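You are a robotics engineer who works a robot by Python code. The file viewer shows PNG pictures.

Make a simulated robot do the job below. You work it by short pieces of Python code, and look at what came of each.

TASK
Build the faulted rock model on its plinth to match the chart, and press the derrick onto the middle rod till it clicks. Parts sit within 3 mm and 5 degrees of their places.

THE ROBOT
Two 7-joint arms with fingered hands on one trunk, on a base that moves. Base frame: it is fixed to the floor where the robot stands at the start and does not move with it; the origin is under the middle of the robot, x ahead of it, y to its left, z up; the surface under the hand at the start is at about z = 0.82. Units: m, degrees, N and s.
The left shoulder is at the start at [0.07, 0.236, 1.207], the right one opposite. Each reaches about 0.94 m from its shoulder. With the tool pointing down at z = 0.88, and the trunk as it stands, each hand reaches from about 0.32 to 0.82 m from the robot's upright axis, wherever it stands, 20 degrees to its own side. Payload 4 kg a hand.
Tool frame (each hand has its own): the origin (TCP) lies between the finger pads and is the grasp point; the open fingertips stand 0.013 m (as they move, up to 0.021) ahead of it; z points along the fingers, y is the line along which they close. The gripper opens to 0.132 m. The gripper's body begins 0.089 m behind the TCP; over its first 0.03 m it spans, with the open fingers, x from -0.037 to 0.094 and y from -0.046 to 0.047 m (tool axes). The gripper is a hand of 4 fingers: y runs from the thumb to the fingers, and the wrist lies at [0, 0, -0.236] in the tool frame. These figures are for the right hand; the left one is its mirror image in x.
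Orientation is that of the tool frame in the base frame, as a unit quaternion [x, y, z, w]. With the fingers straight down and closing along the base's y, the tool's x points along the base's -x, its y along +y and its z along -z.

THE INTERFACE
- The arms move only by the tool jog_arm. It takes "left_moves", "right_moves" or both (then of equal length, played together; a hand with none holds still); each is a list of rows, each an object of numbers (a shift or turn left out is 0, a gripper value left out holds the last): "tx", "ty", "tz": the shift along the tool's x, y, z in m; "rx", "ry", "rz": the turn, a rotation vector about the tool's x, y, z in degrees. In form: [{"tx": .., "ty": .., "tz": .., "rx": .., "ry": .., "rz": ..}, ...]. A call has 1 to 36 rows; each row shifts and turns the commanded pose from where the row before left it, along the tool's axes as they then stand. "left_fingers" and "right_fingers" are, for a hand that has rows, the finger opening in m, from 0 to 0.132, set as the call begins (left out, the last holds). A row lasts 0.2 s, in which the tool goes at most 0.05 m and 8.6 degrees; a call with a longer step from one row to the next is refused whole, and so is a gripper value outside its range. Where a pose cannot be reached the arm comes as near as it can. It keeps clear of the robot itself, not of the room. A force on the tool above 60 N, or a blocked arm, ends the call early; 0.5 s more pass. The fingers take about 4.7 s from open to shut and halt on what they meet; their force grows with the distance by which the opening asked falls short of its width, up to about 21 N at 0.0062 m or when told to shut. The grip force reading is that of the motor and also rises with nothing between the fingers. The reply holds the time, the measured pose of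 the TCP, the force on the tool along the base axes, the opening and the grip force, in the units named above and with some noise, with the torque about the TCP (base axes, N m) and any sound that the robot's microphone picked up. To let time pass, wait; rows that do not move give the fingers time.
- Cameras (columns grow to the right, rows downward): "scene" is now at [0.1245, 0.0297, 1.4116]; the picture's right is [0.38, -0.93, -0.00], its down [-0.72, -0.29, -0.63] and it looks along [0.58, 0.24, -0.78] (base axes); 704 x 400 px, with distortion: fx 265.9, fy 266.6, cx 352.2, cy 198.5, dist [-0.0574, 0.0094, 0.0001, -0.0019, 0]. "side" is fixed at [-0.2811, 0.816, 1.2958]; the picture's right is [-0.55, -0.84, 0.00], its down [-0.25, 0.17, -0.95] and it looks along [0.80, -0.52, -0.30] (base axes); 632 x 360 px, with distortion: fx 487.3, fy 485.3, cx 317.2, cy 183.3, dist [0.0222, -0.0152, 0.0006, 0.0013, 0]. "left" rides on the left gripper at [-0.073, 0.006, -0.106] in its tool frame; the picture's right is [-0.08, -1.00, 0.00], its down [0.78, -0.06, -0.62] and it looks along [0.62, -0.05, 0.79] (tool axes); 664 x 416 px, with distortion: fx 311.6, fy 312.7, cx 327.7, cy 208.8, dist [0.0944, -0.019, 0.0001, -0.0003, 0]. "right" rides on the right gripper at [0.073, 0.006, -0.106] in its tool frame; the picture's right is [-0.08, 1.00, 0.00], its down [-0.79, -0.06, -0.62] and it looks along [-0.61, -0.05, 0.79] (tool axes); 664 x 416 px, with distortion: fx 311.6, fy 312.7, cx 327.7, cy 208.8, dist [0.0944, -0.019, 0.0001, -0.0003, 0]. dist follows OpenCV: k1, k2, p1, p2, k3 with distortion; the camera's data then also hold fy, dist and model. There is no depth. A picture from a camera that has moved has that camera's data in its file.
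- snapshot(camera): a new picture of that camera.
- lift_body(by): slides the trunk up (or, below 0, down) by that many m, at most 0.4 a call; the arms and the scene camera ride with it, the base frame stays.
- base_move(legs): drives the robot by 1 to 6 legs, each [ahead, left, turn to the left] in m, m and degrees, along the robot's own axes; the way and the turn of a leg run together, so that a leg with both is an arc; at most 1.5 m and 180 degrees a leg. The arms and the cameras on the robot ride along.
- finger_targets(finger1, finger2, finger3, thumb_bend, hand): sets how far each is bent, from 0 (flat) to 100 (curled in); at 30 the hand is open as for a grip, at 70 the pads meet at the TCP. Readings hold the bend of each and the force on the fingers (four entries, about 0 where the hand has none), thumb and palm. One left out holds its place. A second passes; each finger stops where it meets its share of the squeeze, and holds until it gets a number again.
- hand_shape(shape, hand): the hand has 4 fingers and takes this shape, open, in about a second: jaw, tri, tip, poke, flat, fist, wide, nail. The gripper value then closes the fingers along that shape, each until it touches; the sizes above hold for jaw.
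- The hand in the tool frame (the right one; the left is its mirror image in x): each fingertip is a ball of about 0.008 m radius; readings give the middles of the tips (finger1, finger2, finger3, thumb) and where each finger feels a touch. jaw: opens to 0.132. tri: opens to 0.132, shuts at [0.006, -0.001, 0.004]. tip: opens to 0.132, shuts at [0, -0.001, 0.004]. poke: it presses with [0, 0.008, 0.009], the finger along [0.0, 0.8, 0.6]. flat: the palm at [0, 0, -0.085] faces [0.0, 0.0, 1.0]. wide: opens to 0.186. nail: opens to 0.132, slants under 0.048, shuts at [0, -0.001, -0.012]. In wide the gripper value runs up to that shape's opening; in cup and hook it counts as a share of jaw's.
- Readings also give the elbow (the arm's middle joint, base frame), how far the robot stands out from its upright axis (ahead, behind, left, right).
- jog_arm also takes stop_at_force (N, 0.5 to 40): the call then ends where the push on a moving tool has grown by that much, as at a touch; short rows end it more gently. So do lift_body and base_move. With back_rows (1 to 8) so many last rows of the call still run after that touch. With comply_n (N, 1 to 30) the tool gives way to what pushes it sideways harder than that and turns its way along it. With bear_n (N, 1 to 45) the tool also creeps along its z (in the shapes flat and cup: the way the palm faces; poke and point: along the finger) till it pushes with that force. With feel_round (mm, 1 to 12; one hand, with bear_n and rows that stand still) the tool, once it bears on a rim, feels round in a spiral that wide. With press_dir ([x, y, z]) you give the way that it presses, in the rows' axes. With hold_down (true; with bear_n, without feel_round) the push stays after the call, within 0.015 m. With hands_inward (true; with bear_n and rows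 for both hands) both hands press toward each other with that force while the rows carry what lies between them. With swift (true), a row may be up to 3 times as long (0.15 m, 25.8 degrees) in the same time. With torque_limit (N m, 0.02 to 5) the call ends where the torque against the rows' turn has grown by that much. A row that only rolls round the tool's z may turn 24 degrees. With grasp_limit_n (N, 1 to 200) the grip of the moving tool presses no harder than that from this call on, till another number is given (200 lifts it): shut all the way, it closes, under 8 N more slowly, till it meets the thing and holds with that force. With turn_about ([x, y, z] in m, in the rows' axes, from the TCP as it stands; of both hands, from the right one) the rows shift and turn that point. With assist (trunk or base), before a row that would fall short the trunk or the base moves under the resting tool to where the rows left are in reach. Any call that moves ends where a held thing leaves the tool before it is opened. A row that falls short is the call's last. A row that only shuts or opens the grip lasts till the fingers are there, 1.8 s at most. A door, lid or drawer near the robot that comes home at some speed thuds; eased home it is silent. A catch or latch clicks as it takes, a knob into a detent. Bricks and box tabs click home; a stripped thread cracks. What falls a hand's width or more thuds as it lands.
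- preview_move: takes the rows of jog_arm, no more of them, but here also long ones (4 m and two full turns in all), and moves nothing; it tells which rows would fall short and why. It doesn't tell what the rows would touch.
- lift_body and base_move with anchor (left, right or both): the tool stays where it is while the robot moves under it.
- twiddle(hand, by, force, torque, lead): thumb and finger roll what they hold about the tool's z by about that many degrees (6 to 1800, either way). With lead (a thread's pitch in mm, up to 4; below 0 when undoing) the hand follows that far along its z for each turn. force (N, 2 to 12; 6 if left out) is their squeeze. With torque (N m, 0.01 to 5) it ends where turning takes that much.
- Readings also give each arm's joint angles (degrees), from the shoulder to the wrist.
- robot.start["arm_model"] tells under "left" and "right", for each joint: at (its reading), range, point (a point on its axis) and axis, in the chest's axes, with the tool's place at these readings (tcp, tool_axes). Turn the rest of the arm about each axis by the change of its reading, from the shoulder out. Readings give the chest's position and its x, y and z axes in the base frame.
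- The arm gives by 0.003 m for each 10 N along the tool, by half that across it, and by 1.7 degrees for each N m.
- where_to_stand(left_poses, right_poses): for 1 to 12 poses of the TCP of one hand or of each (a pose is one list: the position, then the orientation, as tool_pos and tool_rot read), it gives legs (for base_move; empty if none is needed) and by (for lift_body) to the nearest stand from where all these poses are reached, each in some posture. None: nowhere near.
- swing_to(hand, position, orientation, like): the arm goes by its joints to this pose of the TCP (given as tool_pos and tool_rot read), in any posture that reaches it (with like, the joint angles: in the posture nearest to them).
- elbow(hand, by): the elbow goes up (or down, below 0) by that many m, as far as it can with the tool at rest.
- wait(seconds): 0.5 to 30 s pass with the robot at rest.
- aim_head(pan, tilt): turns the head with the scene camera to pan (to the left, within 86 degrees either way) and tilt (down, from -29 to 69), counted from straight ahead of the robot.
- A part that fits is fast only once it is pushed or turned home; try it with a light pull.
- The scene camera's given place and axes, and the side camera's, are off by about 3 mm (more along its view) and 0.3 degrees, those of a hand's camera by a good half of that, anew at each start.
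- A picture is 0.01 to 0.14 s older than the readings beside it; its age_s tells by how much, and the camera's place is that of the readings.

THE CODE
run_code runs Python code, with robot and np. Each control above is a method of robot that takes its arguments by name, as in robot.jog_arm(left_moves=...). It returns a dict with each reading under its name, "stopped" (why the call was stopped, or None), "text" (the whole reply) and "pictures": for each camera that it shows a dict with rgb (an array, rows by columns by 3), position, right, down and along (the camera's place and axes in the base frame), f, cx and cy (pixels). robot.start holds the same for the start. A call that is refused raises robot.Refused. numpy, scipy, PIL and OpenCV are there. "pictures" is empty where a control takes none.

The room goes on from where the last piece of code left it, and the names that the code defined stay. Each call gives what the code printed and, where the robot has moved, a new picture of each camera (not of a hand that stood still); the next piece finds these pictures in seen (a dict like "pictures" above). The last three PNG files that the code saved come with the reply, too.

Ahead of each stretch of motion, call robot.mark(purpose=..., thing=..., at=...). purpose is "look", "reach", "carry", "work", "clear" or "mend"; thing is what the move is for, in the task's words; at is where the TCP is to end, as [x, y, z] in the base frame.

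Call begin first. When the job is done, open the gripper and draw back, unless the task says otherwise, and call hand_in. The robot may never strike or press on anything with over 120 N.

Request:
begin()

```text
The code runs in /workdir/runs/start0.
time: 0.0
left_tool_pos: [0.4078, 0.2623, 1.1096]
left_tool_rot: [-0.001, 1.0, 0.0, 0.001]
left_contact_force: [0.4, 0.6, 0.6]
left_ft_torque: [0.03, 0.01, 0.02]
left_finger_gap: 0.1317
left_finger_force: 0.1
left_shape: jaw
left_bend: [30.0, 30.0, 30.0, 30.0]
left_finger forces: [0.1, 0.0, 0.0, 0.1, 0.1, 0.1]
left_fingertips: [[-0.0229, 0.0746, 0.0053], [0.0, 0.0743, 0.005], [0.0223, 0.0738, 0.0051], [0.0, -0.0756, 0.0039]]
left_joint angles: [-11.0, 144.5, 29.6, 126.5, -57.0, 45.2, -108.7]
left_elbow: [0.1518, 0.4239, 1.488]
right_tool_pos: [0.5118, -0.0797, 1.1731]
right_tool_rot: [-0.001, 1.0, 0.0, -0.001]
right_contact_force: [0.3, -0.5, -0.1]
right_ft_torque: [-0.01, -0.01, -0.01]
right_finger_gap: 0.1319
right_finger_force: 0.1
right_shape: jaw
right_bend: [30.0, 30.0, 30.0, 30.0]
right_finger forces: [0.0, 0.0, 0.0, 0.0, 0.0, 0.1]
right_fingertips: [[0.0236, 0.0742, 0.0058], [0.0003, 0.0736, 0.0048], [-0.0227, 0.0746, 0.0044], [0.0003, -0.0749, 0.004]]
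right_joint angles: [139.9, 14.2, -114.5, 88.2, -83.7, 48.0, 66.0]
right_elbow: [0.3005, -0.2946, 1.462]
trunk travel left (down, up): [-0.686, 0.254]
robot x, y, heading: [0.0016, 0.0015, -0.1]
stands out: [0.566, 0.288, 0.506, 0.368]
chest position: [0.0033, 0.0018, 1.2055]
chest axes: [[1.0, 0.0, -0.0029], [0.0, 1.0, -0.0008], [0.0029, 0.0008, 1.0]]
head pan, tilt: [22.1, 51.1]
at 0 s; pictures: scene, right, left, side
```

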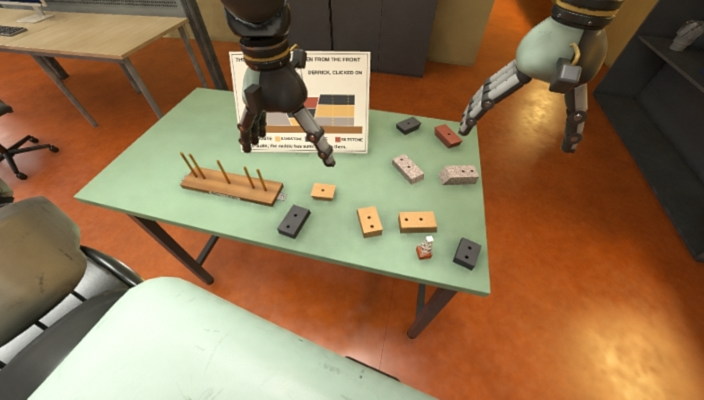

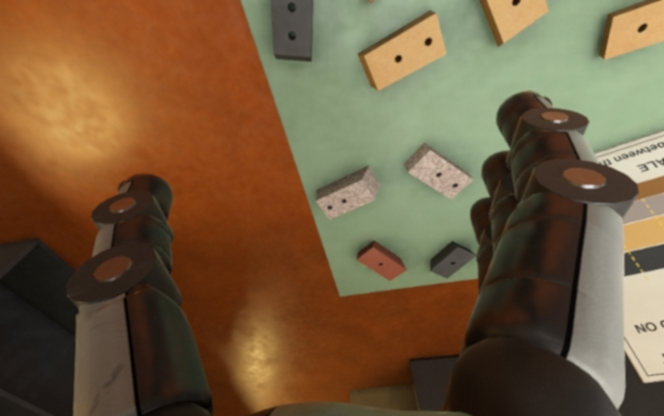

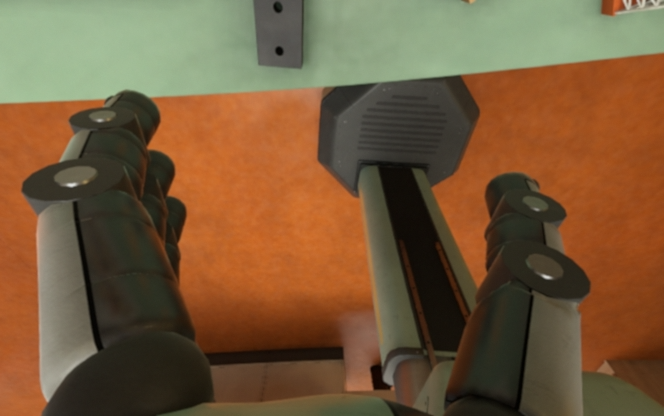

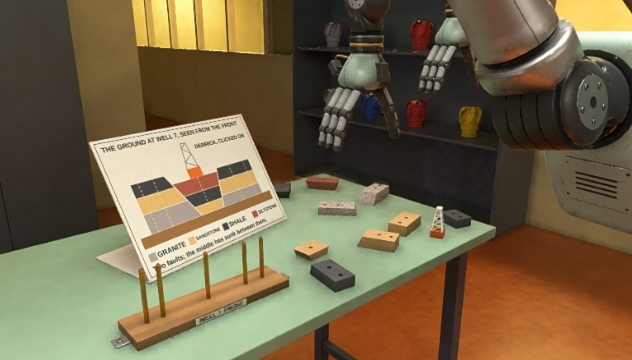

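```python
from PIL import Image
import cv2, os
print(robot.start.keys())
P=robot.start['pictures']
for k,v in P.items():
    print(k,{a:b for a,b in v.items() if a!='rgb'}, v['rgb'].shape)
def crop(p,box,s,name):
    im=Image.fromarray(p['rgb'] if isinstance(p,dict) else p).crop(box)
    im=im.resize((int(im.width*s),int(im.height*s)),Image.BICUBIC); im.save(name)
crop(P['side'],(80,100,310,360),5,'a.png')
crop(P['side'],(270,160,500,310),6,'b.png')
crop(P['scene'],(260,100,500,290),6,'c.png')
print(robot.start['arm_model'])
```

```text
dict_keys(['stopped', 'text', 'time', 'left_tool_pos', 'left_tool_rot', 'left_contact_force', 'left_ft_torque', 'left_finger_gap', 'left_finger_force', 'left_shape', 'left_bend', 'left_finger forces', 'left_fingertips', 'left_joint angles', 'left_elbow', 'right_tool_pos', 'right_tool_rot', 'right_contact_force', 'right_ft_torque', 'right_finger_gap', 'right_finger_force', 'right_shape', 'right_bend', 'right_finger forces', 'right_fingertips', 'right_joint angles', 'right_elbow', 'trunk travel left (down, up)', 'robot x, y, heading', 'stands out', 'chest position', 'chest axes', 'head pan, tilt', 'pictures', 'arm_model'])
scene {'position': array([0.1245, 0.0297, 1.4116]), 'right': array([ 3.767e-01, -9.263e-01, -4.000e-04]), 'down': array([-0.7228, -0.2937, -0.6256]), 'along': array([ 0.5794,  0.236 , -0.7802]), 'f': 265.9, 'cx': 352.2, 'cy': 198.5, 'fy': 266.6, 'dist': array([-0.0574,  0.0094,  0.0001, -0.0019,  0.    ]), 'model': 'radial', 'age_s': 0.039} (400, 704, 3)
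right {'position': array([ 0.4389, -0.0738,  1.2799]), 'right': array([ 0.0773,  0.997 , -0.0017]), 'down': array([ 0.7858, -0.0598,  0.6155]), 'along': array([ 0.6136, -0.0489, -0.7882]), 'f': 311.6, 'cx': 327.7, 'cy': 208.8, 'fy': 312.7, 'dist': array([ 0.0944, -0.019 ,  0.0001, -0.0003,  0.    ]), 'model': 'radial', 'age_s': 0.035} (416, 664, 3)
left {'position': array([0.4823, 0.2673, 1.2164]), 'right': array([ 7.760e-02, -9.969e-01,  1.000e-04]), 'down': array([-0.7839, -0.061 ,  0.618 ]), 'along': array([-0.6161, -0.0481, -0.7862]), 'f': 311.6, 'cx': 327.7, 'cy': 208.8, 'fy': 312.7, 'dist': array([ 0.0944, -0.019 ,  0.0001, -0.0003,  0.    ]), 'model': 'radial', 'age_s': 0.044} (416, 664, 3)
side {'position': array([-0.2811,  0.816 ,  1.2958]), 'right': array([-0.5484, -0.8362,  0.    ]), 'down': array([-0.2528,  0.1658, -0.9532]), 'along': array([ 0.7971, -0.5228, -0.3023]), 'f': 487.3, 'cx': 317.2, 'cy': 183.3, 'fy': 485.3, 'dist': array([ 0.0222, -0.0152,  0.0006,  0.0013,  0.    ]), 'model': 'radial', 'age_s': 0.034} (360, 632, 3)
{'left': {'at': [-11.03, 144.52, 29.65, 126.54, -56.96, 45.19, -108.72], 'range': [[-66.0, 170.0], [-23.0, 147.0], [-147.0, 147.0], [2.0, 144.0], [-84.0, 84.0], [-115.0, 115.0], [-172.0, 172.0]], 'point': [[0.0665, 0.1613, 0.0006], [0.0665, 0.2346, 0.0007], [0.0824, 0.295, 0.084], [0.1482, 0.4233, 0.2823], [0.3478, 0.243, 0.1978], [0.4008, 0.261, 0.1427], [0.4011, 0.261, 0.0877]], 'axis': [[0.0, -1.0, -0.0008], [0.9821, 0.0001, -0.1884], [-0.1534, -0.5798, -0.8002], [0.3908, 0.7081, -0.5881], [-0.6636, -0.226, -0.7131], [-0.3217, 0.9468, -0.0007], [-0.0051, -0.001, 1.0]], 'slides': [False, False, False, False, False, False, False], 'tcp': [0.402, 0.2612, -0.0936], 'tool_axes': [[-1.0, -0.0007, -0.0051], [-0.0008, 1.0, 0.001], [0.0051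, 0.001, -1.0]]}, 'right': {'at': [139.92, 14.2, -114.47, 88.21, -83.68, 48.0, 65.96], 'range': [[-66.0, 170.0], [-23.0, 147.0], [-147.0, 147.0], [2.0, 144.0], [-84.0, 84.0], [-115.0, 115.0], [-172.0, 172.0]], 'point': [[0.0665, -0.1632, 0.0003], [0.0665, -0.2364, 0.0003], [0.1313, -0.2621, 0.0778], [0.297, -0.2941, 0.2556], [0.4506, -0.0578, 0.2592], [0.5041, -0.0815, 0.207], [0.5044, -0.0815, 0.152]], 'axis': [[0.0, -1.0, -0.0008], [0.7671, 0.0005, -0.6416], [0.622, -0.2458, 0.7434], [-0.633, 0.4011, 0.6622], [0.6073, -0.2733, 0.746], [0.4076, 0.9131, 0.0027], [0.0051, 0.0007, -1.0]], 'slides': [False, False, False, False, False, False, False], 'tcp': [0.5053, -0.0813, -0.0294], 'tool_axes': [[-1.0, 0.0003, -0.0051], [0.0003, 1.0, 0.0007], [0.0051, 0.0007, -1.0]]}}
at 0 s; pictures: a.png, b.png, c.png
```

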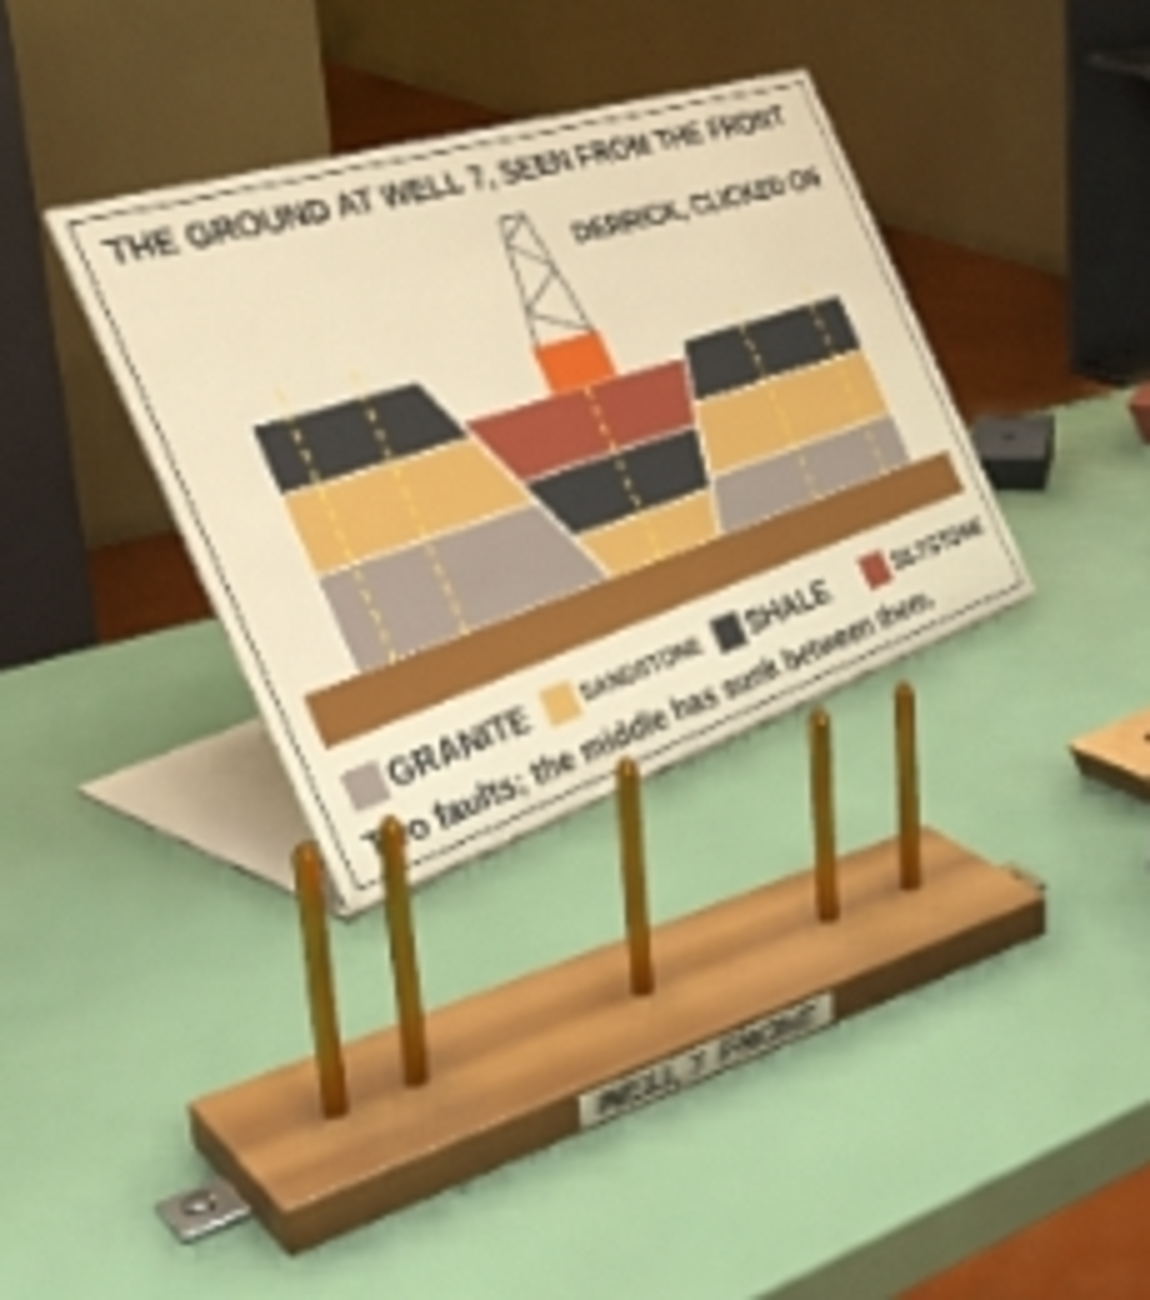

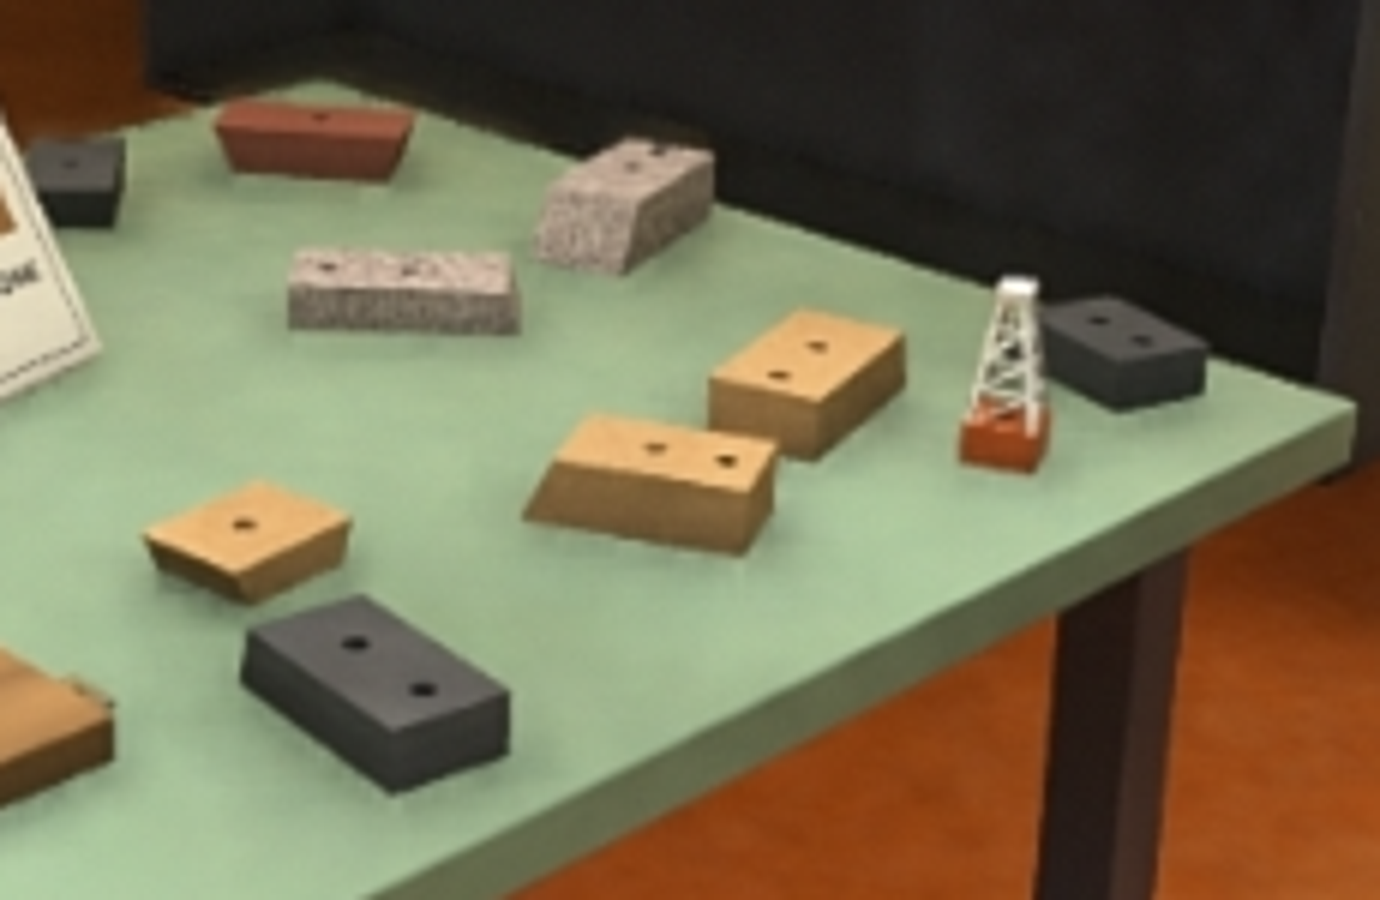

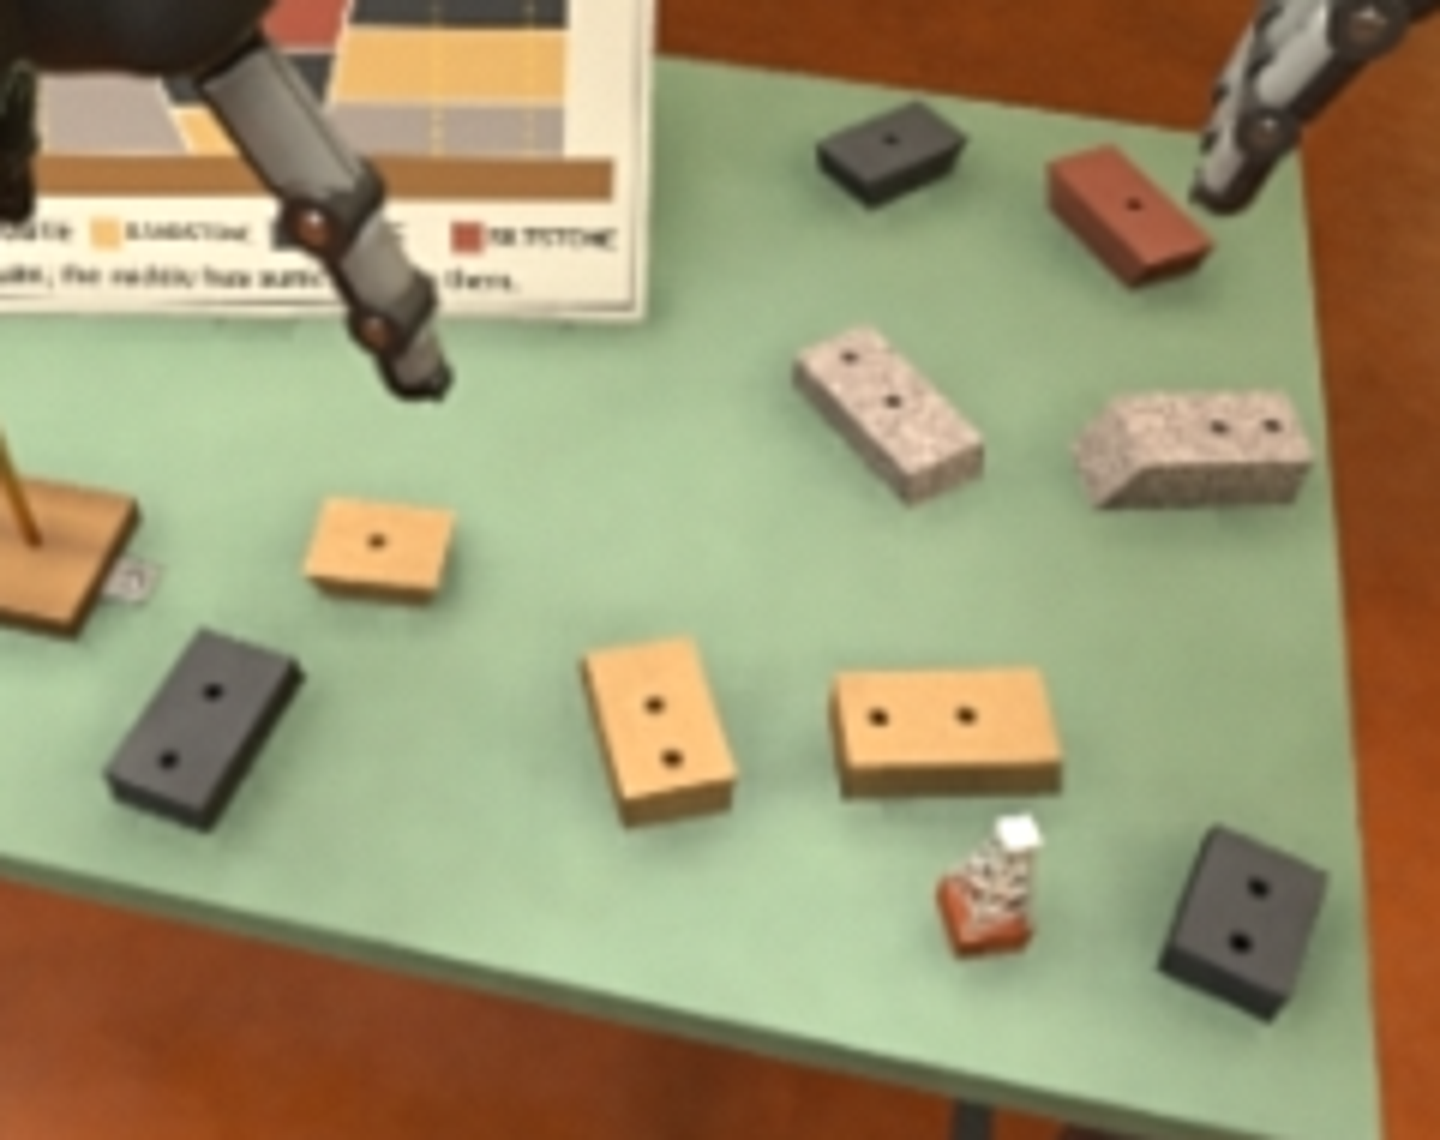

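```python
from scipy.spatial.transform import Rotation as Rot
from scipy.optimize import least_squares
np.set_printoptions(precision=4,suppress=True,linewidth=150)
def snap(cam,n=6):
    ims=[];ps=[]
    for i in range(n):
        r=robot.snapshot(camera=cam); p=r['pictures'][cam]; ims.append(p['rgb'].astype(float)); ps.append(p)
    q=dict(ps[-1]); q['rgbf']=np.mean(ims,0); q['rgb']=np.clip(q['rgbf']+.5,0,255).astype(np.uint8)
    for k in ['position','right','down','along']: q[k]=np.mean([p[k] for p in ps],0)
    return q
def KK(p): return np.array([[p['f'],0,p['cx']],[0,p['fy'],p['cy']],[0,0,1.]])
def RR(p):
    R=np.array([p['right'],p['down'],p['along']]); u,s,vt=np.linalg.svd(R); return u@vt
def proj(p,X):
    X=np.atleast_2d(np.array(X,float)); c=(X-p['position'])@RR(p).T
    x=c[:,0]/c[:,2]; y=c[:,1]/c[:,2]; k1,k2,p1,p2,k3=p['dist']; r2=x*x+y*y
    f=1+k1*r2+k2*r2*r2+k3*r2**3
    xd=x*f+2*p1*x*y+p2*(r2+2*x*x); yd=y*f+p1*(r2+2*y*y)+2*p2*x*y
    return np.c_[p['f']*xd+p['cx'],p['fy']*yd+p['cy']]
def ray(p,uv):
    uv=np.atleast_2d(np.array(uv,float))
    n=cv2.undistortPointsIter(uv.reshape(-1,1,2),KK(p),np.array(p['dist']),None,None,(3,50,1e-10)).reshape(-1,2)
    d=np.c_[n,np.ones(len(n))]@RR(p); return d/np.linalg.norm(d,axis=1)[:,None]
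def onz(p,uv,z):
    d=ray(p,uv); t=(z-p['position'][2])/d[:,2]; return p['position']+d*t[:,None]
def tri(obs):
    A=np.zeros((3,3));b=np.zeros(3)
    for p,uv in obs:
        d=ray(p,uv)[0]; M=np.eye(3)-np.outer(d,d); A+=M; b+=M@p['position']
    X=np.linalg.solve(A,b)
    return X,[np.round(proj(p,X)[0]-np.array(uv),1) for p,uv in obs]
S0={c:snap(c,8) for c in ['scene','side','left','right']}
for c in S0: print(c,S0[c]['position'],S0[c]['along'])
def c2(u,v,box,s): return [box[0]+(u+.5)/s-.5, box[1]+(v+.5)/s-.5]
ba=(80,100);bb=(270,160);bc=(260,100)
cs=np.float32([c2(42,212,ba,5),c2(808,66,ba,5),c2(1034,592,ba,5),c2(343,918,ba,5)])
H=cv2.getPerspectiveTransform(cs,np.float32([[0,0],[1400,0],[1400,1000],[0,1000]]))
Image.fromarray(cv2.warpPerspective(S0['side']['rgb'],H,(1400,1000),flags=cv2.INTER_CUBIC)).save('a.png')
crop(S0['scene'],(165,135,315,245),9,'b.png')
crop(S0['right'],(250,0,664,300),3.5,'c.png')
```

```text
scene [0.1245 0.0297 1.4116] [ 0.5794  0.236  -0.7802]
side [-0.2811  0.816   1.2958] [ 0.7971 -0.5228 -0.3023]
left [0.4823 0.2673 1.2164] [-0.6161 -0.0481 -0.7862]
right [ 0.4389 -0.0738  1.2799] [ 0.6136 -0.0489 -0.7882]
at 0 s; pictures: a.png, b.png, c.png
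```

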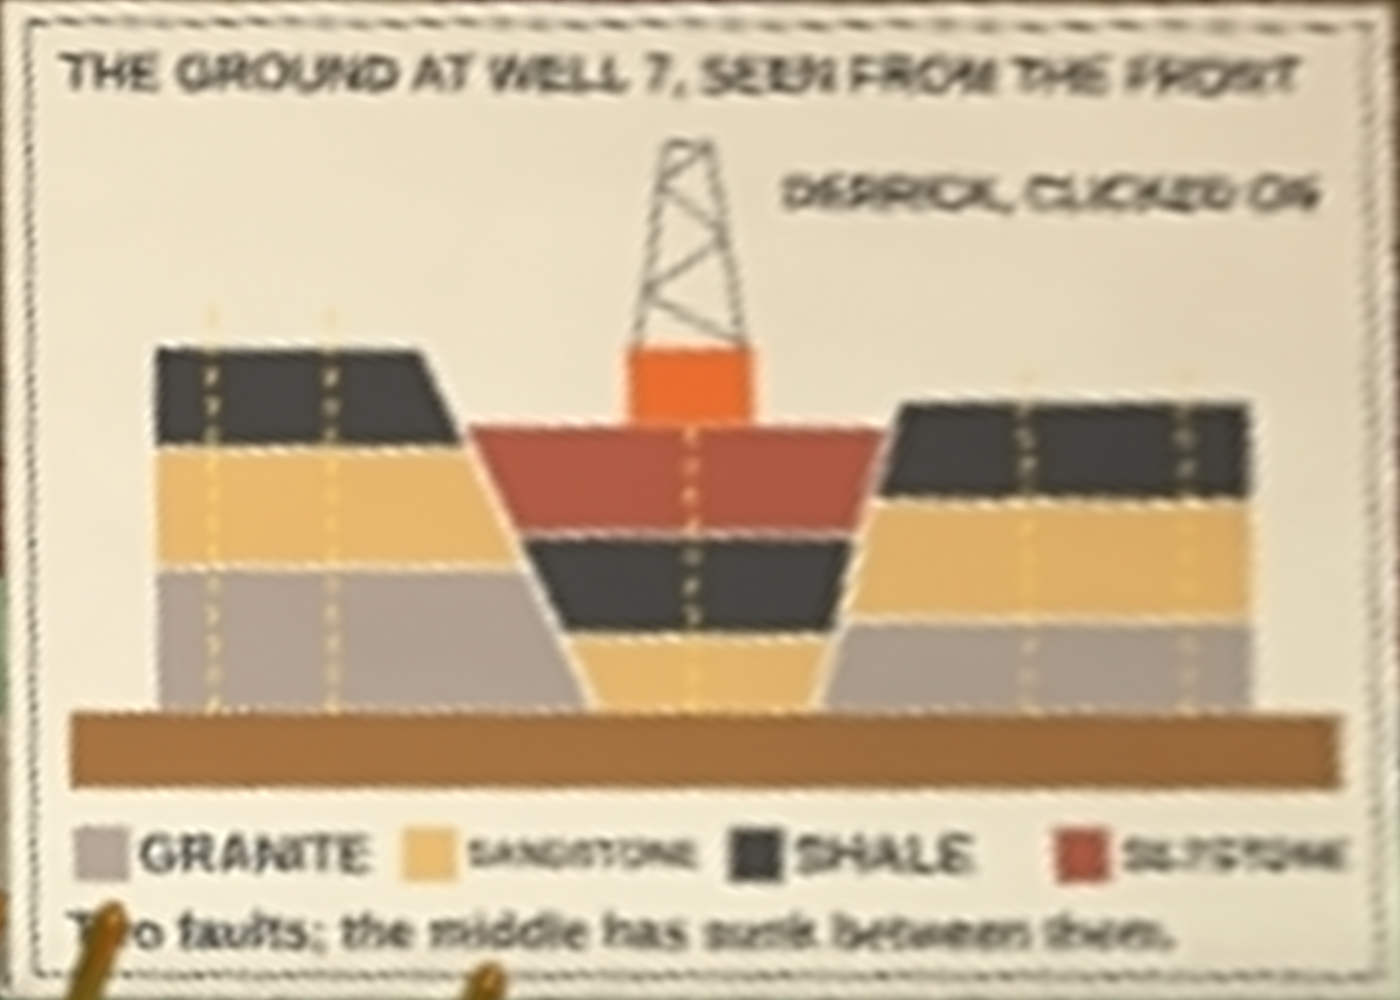

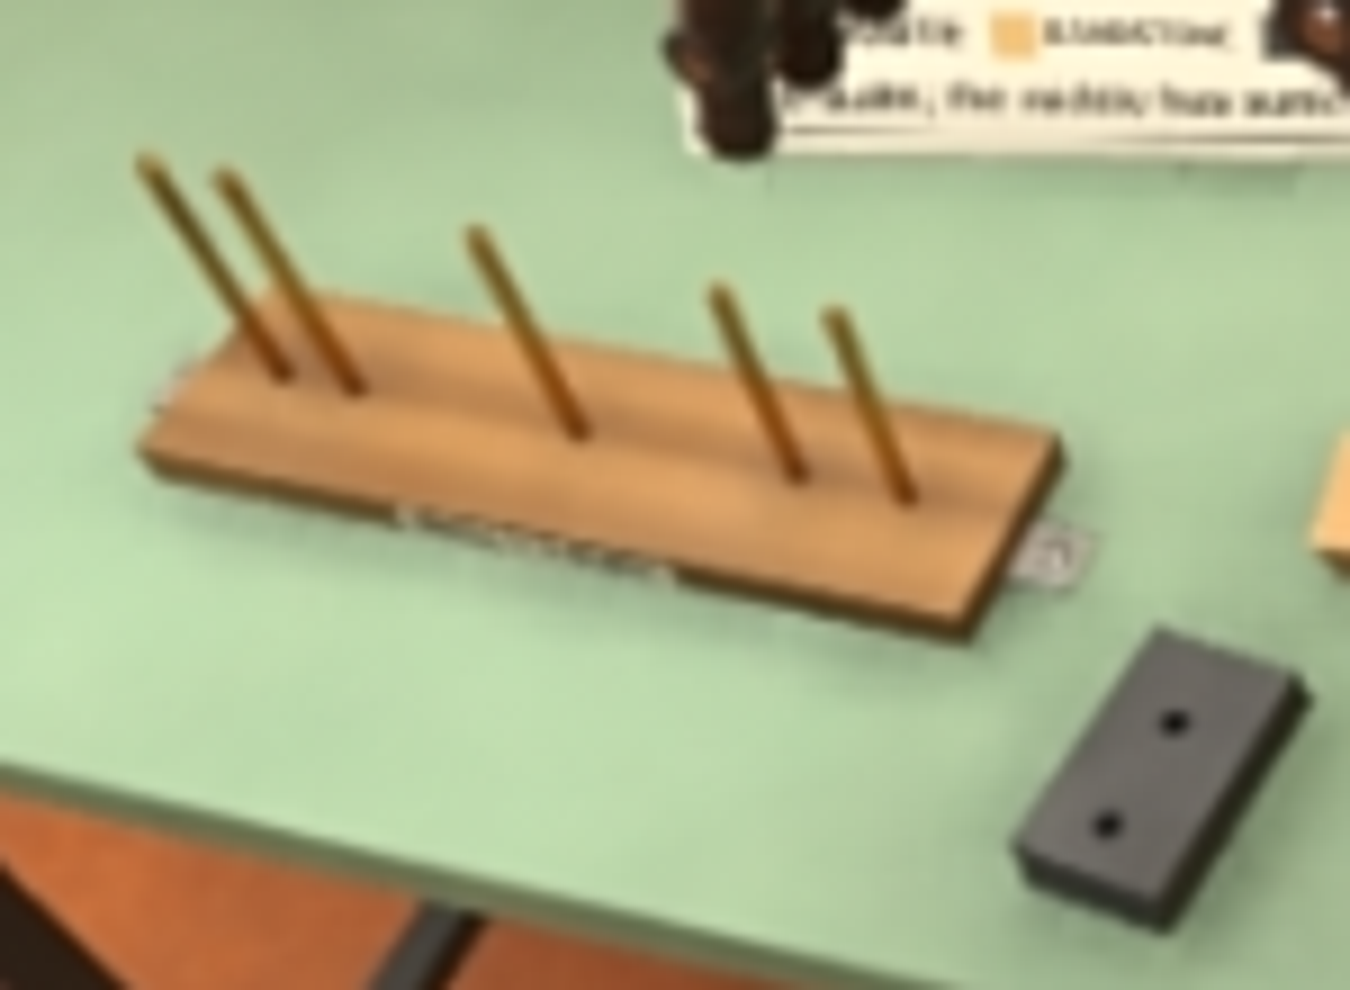

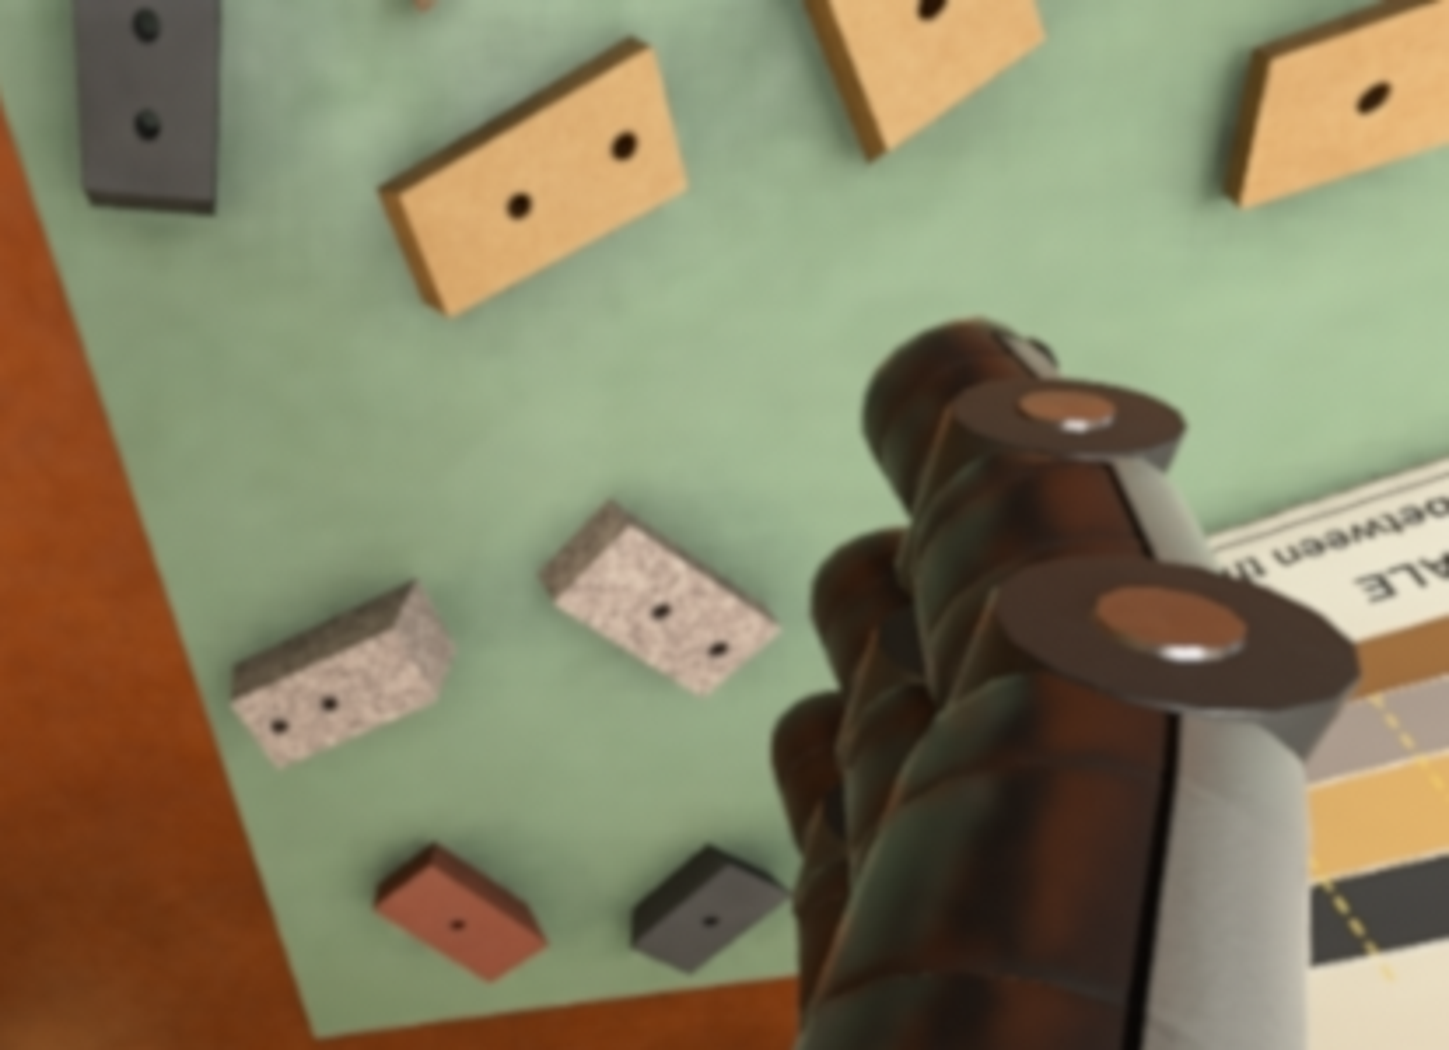

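```python
bs=(165,135); br=(250,0)
O={}
def add(n,cam,uv): O.setdefault(n,{})[cam]=uv
for n,a,b in zip(['tLo','tLi','tM','tRi','tRo'],[(305,845),(391,818),(627,758),(819,710),(904,682)],[(145,157),(222,170),(473,227),(716,285),(833,308)]):
    add(n,'side',c2(*a,ba,5)); add(n,'scene',c2(*b,bs,9))
for n,a,b in zip(['bLo','bLi','bM','bRi','bRo','pBL','pFL','pFR','pBR'],[(335,1112),(415,1079),(642,989),(828,915),(909,884),(190,1105),(287,1212),(1044,893),(933,828)],[(285,377),(357,389),(580,434),(798,477),(906,498),(275,285),(136,447),(963,622),(1057,430)]):
    add(n,'side',c2(*a,ba,5)); add(n,'scene',c2(*b,bs,9))
T={'shM':[(70,163),(890,139),(710,921)],'siM':[(320,117),(1133,204),(457,924)],
'grLi':[(633,165),(1219,427),(329,704)],'grLo':[(659,150),(1271,425),(279,725)],
'grRo':[(328,266),(849,356),(718,649)],'grRi':[(410,269),(893,401),(660,611)],
'saRo':[(778,375),(878,717),(624,146)],'saRi':[(817,346),(966,715),(518,206)],
'saLi':[(655,447),(654,705),(932,6)],'saLo':[(726,460),(672,758),None],
'shLi':[(1099,320),(1258,887),(147,125)],'shLo':[(1142,341),(1240,942),(146,25)],
'saM':[(245,524),(377,541),(1374,98)],'shRi':[(355,643),(212,691),None],'shRo':[(423,689),(168,760),None],
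'dtop':[(1018,280),(1018,830),None]}
for n,(a,b,c) in T.items():
    add(n,'side',c2(*a,bb,6)); add(n,'scene',c2(*b,bc,6))
    if c: add(n,'right',c2(*c,br,3.5))
add('shRi','left',[277.5,6.5]); add('shRo','left',[279,50.3])
def adj(p,x):
    q=dict(p); R=RR(p)@Rot.from_rotvec(x[3:6]).as_matrix().T
    q['position']=p['position']+x[:3]; q['right'],q['down'],q['along']=R; return q
names=list(O); cams=['scene','side','left','right']
X0=np.array([tri([(S0[c],uv) for c,uv in O[n].items()])[0] for n in names])
def res(x):
    C={c:adj(S0[c],x[6*i:6*i+6]) for i,c in enumerate(cams)}; X=x[24:].reshape(-1,3); r=[]
    for n,Xn in zip(names,X):
        for c,uv in O[n].items(): r+=list((proj(C[c],Xn)[0]-uv)/(0.3 if n[0] in 'sg' else .6))
    for i,c in enumerate(cams):
        k=1 if i<2 else .55
        r+=list(x[6*i:6*i+3]/(.003*k))+list(x[6*i+3:6*i+6]/(np.radians(.3)*k))
    return np.array(r)
s=least_squares(res,np.r_[np.zeros(24),X0.ravel()],x_scale=.001)
print(s.cost,len(s.fun))
CA={c:s.x[6*i:6*i+6] for i,c in enumerate(cams)}
for c in cams: print(c,CA[c][:3]*1000,np.degrees(CA[c][3:]))
W=dict(zip(names,s.x[24:].reshape(-1,3)))
for n,x0 in zip(names,X0): print(n,W[n],x0)
for b in ['tL','tR','bL','bR','grL','grR','saL','saR','shL','shR']:
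    d=W[b+'i']-W[b+'o']; print(b,np.linalg.norm(d[:2]),np.degrees(np.arctan2(d[1],d[0])))
for a,b in [('bLo','bRo'),('bLo','bM'),('pFL','pFR'),('pFL','pBL'),('pFR','pBR')]:
    d=W[b]-W[a]; print(a,b,np.linalg.norm(d[:2]),np.degrees(np.arctan2(d[1],d[0])))
```

```text
7.399913514152875 172
scene [-1.3564 -3.2028  0.2964] [-0.1461  0.1707 -0.0932]
side [ 0.8449 -0.3511 -0.4971] [-0.0902  0.1531 -0.0672]
left [-0.41    0.7734  0.171 ] [ 0.052   0.0288 -0.0045]
right [ 0.5648  0.3017 -0.1103] [-0.0001 -0.1072 -0.0115]
tLo [0.4515 0.6668 0.9319] [0.4516 0.6691 0.9352]
tLi [0.4553 0.6389 0.9321] [0.4555 0.6413 0.9354]
tM [0.4676 0.5551 0.9265] [0.4678 0.5576 0.9298]
tRi [0.4791 0.4773 0.9207] [0.4791 0.48   0.924 ]
tRo [0.4843 0.4398 0.9208] [0.4843 0.4425 0.924 ]
bLo [0.4512 0.6672 0.8347] [0.4514 0.6697 0.8382]
bLi [0.4558 0.6398 0.8349] [0.4561 0.6424 0.8384]
bM [0.4675 0.5556 0.8356] [0.4677 0.5583 0.8391]
bRi [0.4789 0.4775 0.836 ] [0.479  0.4804 0.8394]
bRo [0.4847 0.4404 0.8355] [0.4848 0.4435 0.8389]
pBL [0.4858 0.7052 0.8321] [0.4859 0.7077 0.8358]
pFL [0.4081 0.6934 0.8328] [0.4086 0.6958 0.8363]
pFR [0.4517 0.3986 0.8336] [0.4518 0.4016 0.8367]
pBR [0.5257 0.4095 0.8343] [0.5261 0.4129 0.8383]
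shM [0.94   0.1409 0.8411] [0.94   0.1438 0.843 ]
siM [ 0.9314 -0.0043  0.843 ] [ 0.9313 -0.0014  0.8451]
grLi [ 0.7585 -0.0718  0.8519] [ 0.7581 -0.0688  0.854 ]
grLo [ 0.7691 -0.0968  0.8525] [ 0.7684 -0.0935  0.8549]
grRo [0.7495 0.1144 0.8396] [0.7495 0.117  0.8414]
grRi [0.7264 0.0847 0.839 ] [0.7265 0.0874 0.8409]
saRo [0.5306 0.0416 0.8449] [0.5309 0.0442 0.8468]
saRi [0.5459 0.0064 0.845 ] [0.546  0.0091 0.847 ]
saLi [0.501  0.1327 0.8456] [0.5008 0.1351 0.8475]
saLo [0.4778 0.1168 0.8452] [0.478  0.121  0.8484]
shLi [ 0.511  -0.124   0.8408] [ 0.511  -0.1208  0.8432]
shLo [ 0.4831 -0.1198  0.8412] [ 0.4834 -0.1168  0.8434]
saM [0.5457 0.2888 0.8357] [0.5459 0.291  0.8374]
shRi [0.4374 0.3148 0.8415] [0.4383 0.3163 0.8443]
shRo [0.3993 0.3145 0.8415] [0.4004 0.316  0.8441]
dtop [ 0.4661 -0.0218  0.8936] [ 0.4662 -0.017   0.8965]
tL 0.02815215997791484 -82.30782303125149
tR 0.03792723056745649 97.86766933105976
bL 0.02781636151834192 -80.40480707261811
bR 0.03753031675236596 98.93947529931283
grL 0.027185838261706886 112.89306478513667
grR 0.0375641009947943 -127.89702620932272
saL 0.02811692781805641 34.34199817649518
saR 0.038402755724992806 -66.52228369813596
shL 0.028194918283391473 -8.507782594275824
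shR 0.03806811015435637 0.4365453303939428
bLo bRo 0.2292767449570309 -81.6031312779415
bLo bM 0.1128207803643098 -81.70683375489588
pFL pFR 0.29796905920791217 -81.59194395710159
pFL pBL 0.07858252417991238 8.672137720245658
pFR pBR 0.07480928385498778 8.37443881578755
at 0 s; pictures: none, as the robot has not moved
```

```python
C0={c:adj(S0[c],CA[c]) for c in cams}
print('table',onz(C0['scene'],[[75,197],[490,293],[477,123],[198,88]],.817))
print('feet',onz(C0['scene'],[[210,283],[413,336]],0))
print('base',onz(C0['left'],[[333,87],[461,76],[479,108],[471,156],[318,162],[320,110]],.2))
print('chart bottom',onz(C0['side'],cs[2:],.817), onz(C0['scene'],[[367,153],[241,152]],.817))
print(tri([(C0['side'],cs[0]),(C0['scene'],[229,51])]),tri([(C0['side'],cs[1]),(C0['scene'],[370,51])]))
AM=robot.start['arm_model']
def fk(hand,q,allp=False):
    m=AM[hand]; R=np.eye(3); t=np.zeros(3); pts=[]
    for a,p,q0,qi in zip(m['axis'],m['point'],m['at'],q):
        a=np.array(a)/np.linalg.norm(a); p=np.array(p); pts.append(R@p+t)
        Ri=Rot.from_rotvec(a*np.radians(qi-q0)).as_matrix(); t=R@(p-Ri@p)+t; R=R@Ri
    P=R@np.array(m['tcp'])+t; A=R@np.array(m['tool_axes']).T
    return (P,A,np.array(pts)) if allp else (P,A)
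for h in ['left','right']:
    for q in [[0,0,0,2,0,0,0],[0,0,0,90,0,0,0],[0,0,0,144,0,0,0]]:
        P_,A_,pts=fk(h,q,True); print(h,q,P_,A_.T.round(2).tolist(),pts[3],pts[5],np.linalg.norm(pts[5]-pts[1]))
def Rdown(psi):
    c,s_=np.cos(np.radians(psi)),np.sin(np.radians(psi))
    return np.array([[c,s_,0],[s_,-c,0],[0,0,-1.]]).T
def pose7(p,psi): return [float(x) for x in list(p)+list(Rot.from_matrix(Rdown(psi)).as_quat())]
ps=[pose7([.456,.635,.97],278.4),pose7([.456,.635,.865],278.4),pose7([.479,.48,.86],278.4),pose7([.755,-.065,.845],113),pose7([.726,.085,.84],232),pose7([.5,.133,.845],214),pose7([.545,.006,.845],113),pose7([.5,-.124,.84],171),pose7([.43,.315,.84],180),pose7([.545,.289,.84],105)]
print(robot.where_to_stand(right_poses=ps))
print(robot.where_to_stand(right_poses=ps+[pose7([.94,.141,.84],140),pose7([.931,-.004,.84],235)]))
crop(S0['scene'],(0,0,704,400),2,'a.png')
crop(S0['side'],(0,0,632,360),2.2,'b.png')
```

```text
table [[ 0.2532  0.9812  0.817 ]
 [ 0.4262 -0.1899  0.817 ]
 [ 1.0777 -0.098   0.817 ]
 [ 0.8845  1.0704  0.817 ]]
feet [[ 0.3222  0.9486  0.    ]
 [ 0.4845 -0.1493  0.    ]]
base [[ 0.17    0.2279  0.2   ]
 [ 0.227  -0.1578  0.2   ]
 [ 0.1354 -0.2494  0.2   ]
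 [-0.035  -0.2885  0.2   ]
 [-0.099   0.2598  0.2   ]
 [ 0.0947  0.2643  0.2   ]]
chart bottom [[0.7642 0.2246 0.817 ]
 [0.6125 0.6232 0.817 ]] [[0.7589 0.2303 0.817 ]
 [0.6064 0.624  0.817 ]]
(array([0.7498, 0.6757, 1.0808]), [array([-0., -0.]), array([0., 0.])]) (array([0.8936, 0.2816, 1.0834]), [array([0. , 0.1]), array([-0. , -0.1])])
left [0, 0, 0, 2, 0, 0, 0] [ 0.09    0.2353 -0.9423] [[0.0, 1.0, 0.0], [1.0, -0.0, 0.04], [0.04, 0.0, -1.0]] [ 0.0989  0.2349 -0.3465] [ 0.081   0.235  -0.7061] 0.7069809085582643
left [0, 0, 0, 90, 0, 0, 0] [ 0.694   0.2348 -0.3761] [[0.0, 1.0, 0.0], [-0.0, -0.0, 1.0], [1.0, -0.0, 0.0]] [ 0.0989  0.2349 -0.3465] [ 0.4577  0.2348 -0.3768] 0.5436501158187207
left [0, 0, 0, 144, 0, 0, 0] [0.4726 0.2345 0.1176] [[0.0, 1.0, 0.0], [-0.81, -0.0, 0.59], [0.59, -0.0, 0.81]] [ 0.0989  0.2349 -0.3465] [ 0.3343  0.2346 -0.074 ] 0.2780645492835776
right [0, 0, 0, 2, 0, 0, 0] [ 0.0901 -0.2356 -0.9427] [[0.0, 1.0, 0.0], [1.0, -0.0, 0.04], [0.04, 0.0, -1.0]] [ 0.099  -0.2362 -0.3471] [ 0.0812 -0.2358 -0.7065] 0.7068607400461333
right [0, 0, 0, 90, 0, 0, 0] [ 0.694  -0.236  -0.3767] [[-0.0, 1.0, 0.0], [-0.0, -0.0, 1.0], [1.0, 0.0, 0.0]] [ 0.099  -0.2362 -0.3471] [ 0.4576 -0.2361 -0.3774] 0.5436674252434316
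right [0, 0, 0, 144, 0, 0, 0] [ 0.4728 -0.2365  0.1169] [[-0.0, 1.0, 0.0], [-0.81, -0.0, 0.59], [0.59, -0.0, 0.81]] [ 0.099  -0.2362 -0.3471] [ 0.3344 -0.2364 -0.0748] 0.27815997977294926
{'stopped': None, 'text': 'legs: [[0.15, 0.3, 0.0], [0.0, 0.0, 30.0]]\nby: 0.1', 'legs': [[0.15, 0.3, 0.0], [0.0, 0.0, 30.0]], 'by': 0.1, 'pictures': {}}
{'stopped': None, 'text': 'legs: [[0.3, 0.375, 0.0], [0.0, 0.0, 30.0]]\nby: 0.2', 'legs': [[0.3, 0.375, 0.0], [0.0, 0.0, 30.0]], 'by': 0.2, 'pictures': {}}
at 0 s; pictures: scene, side, a.png, b.png
```

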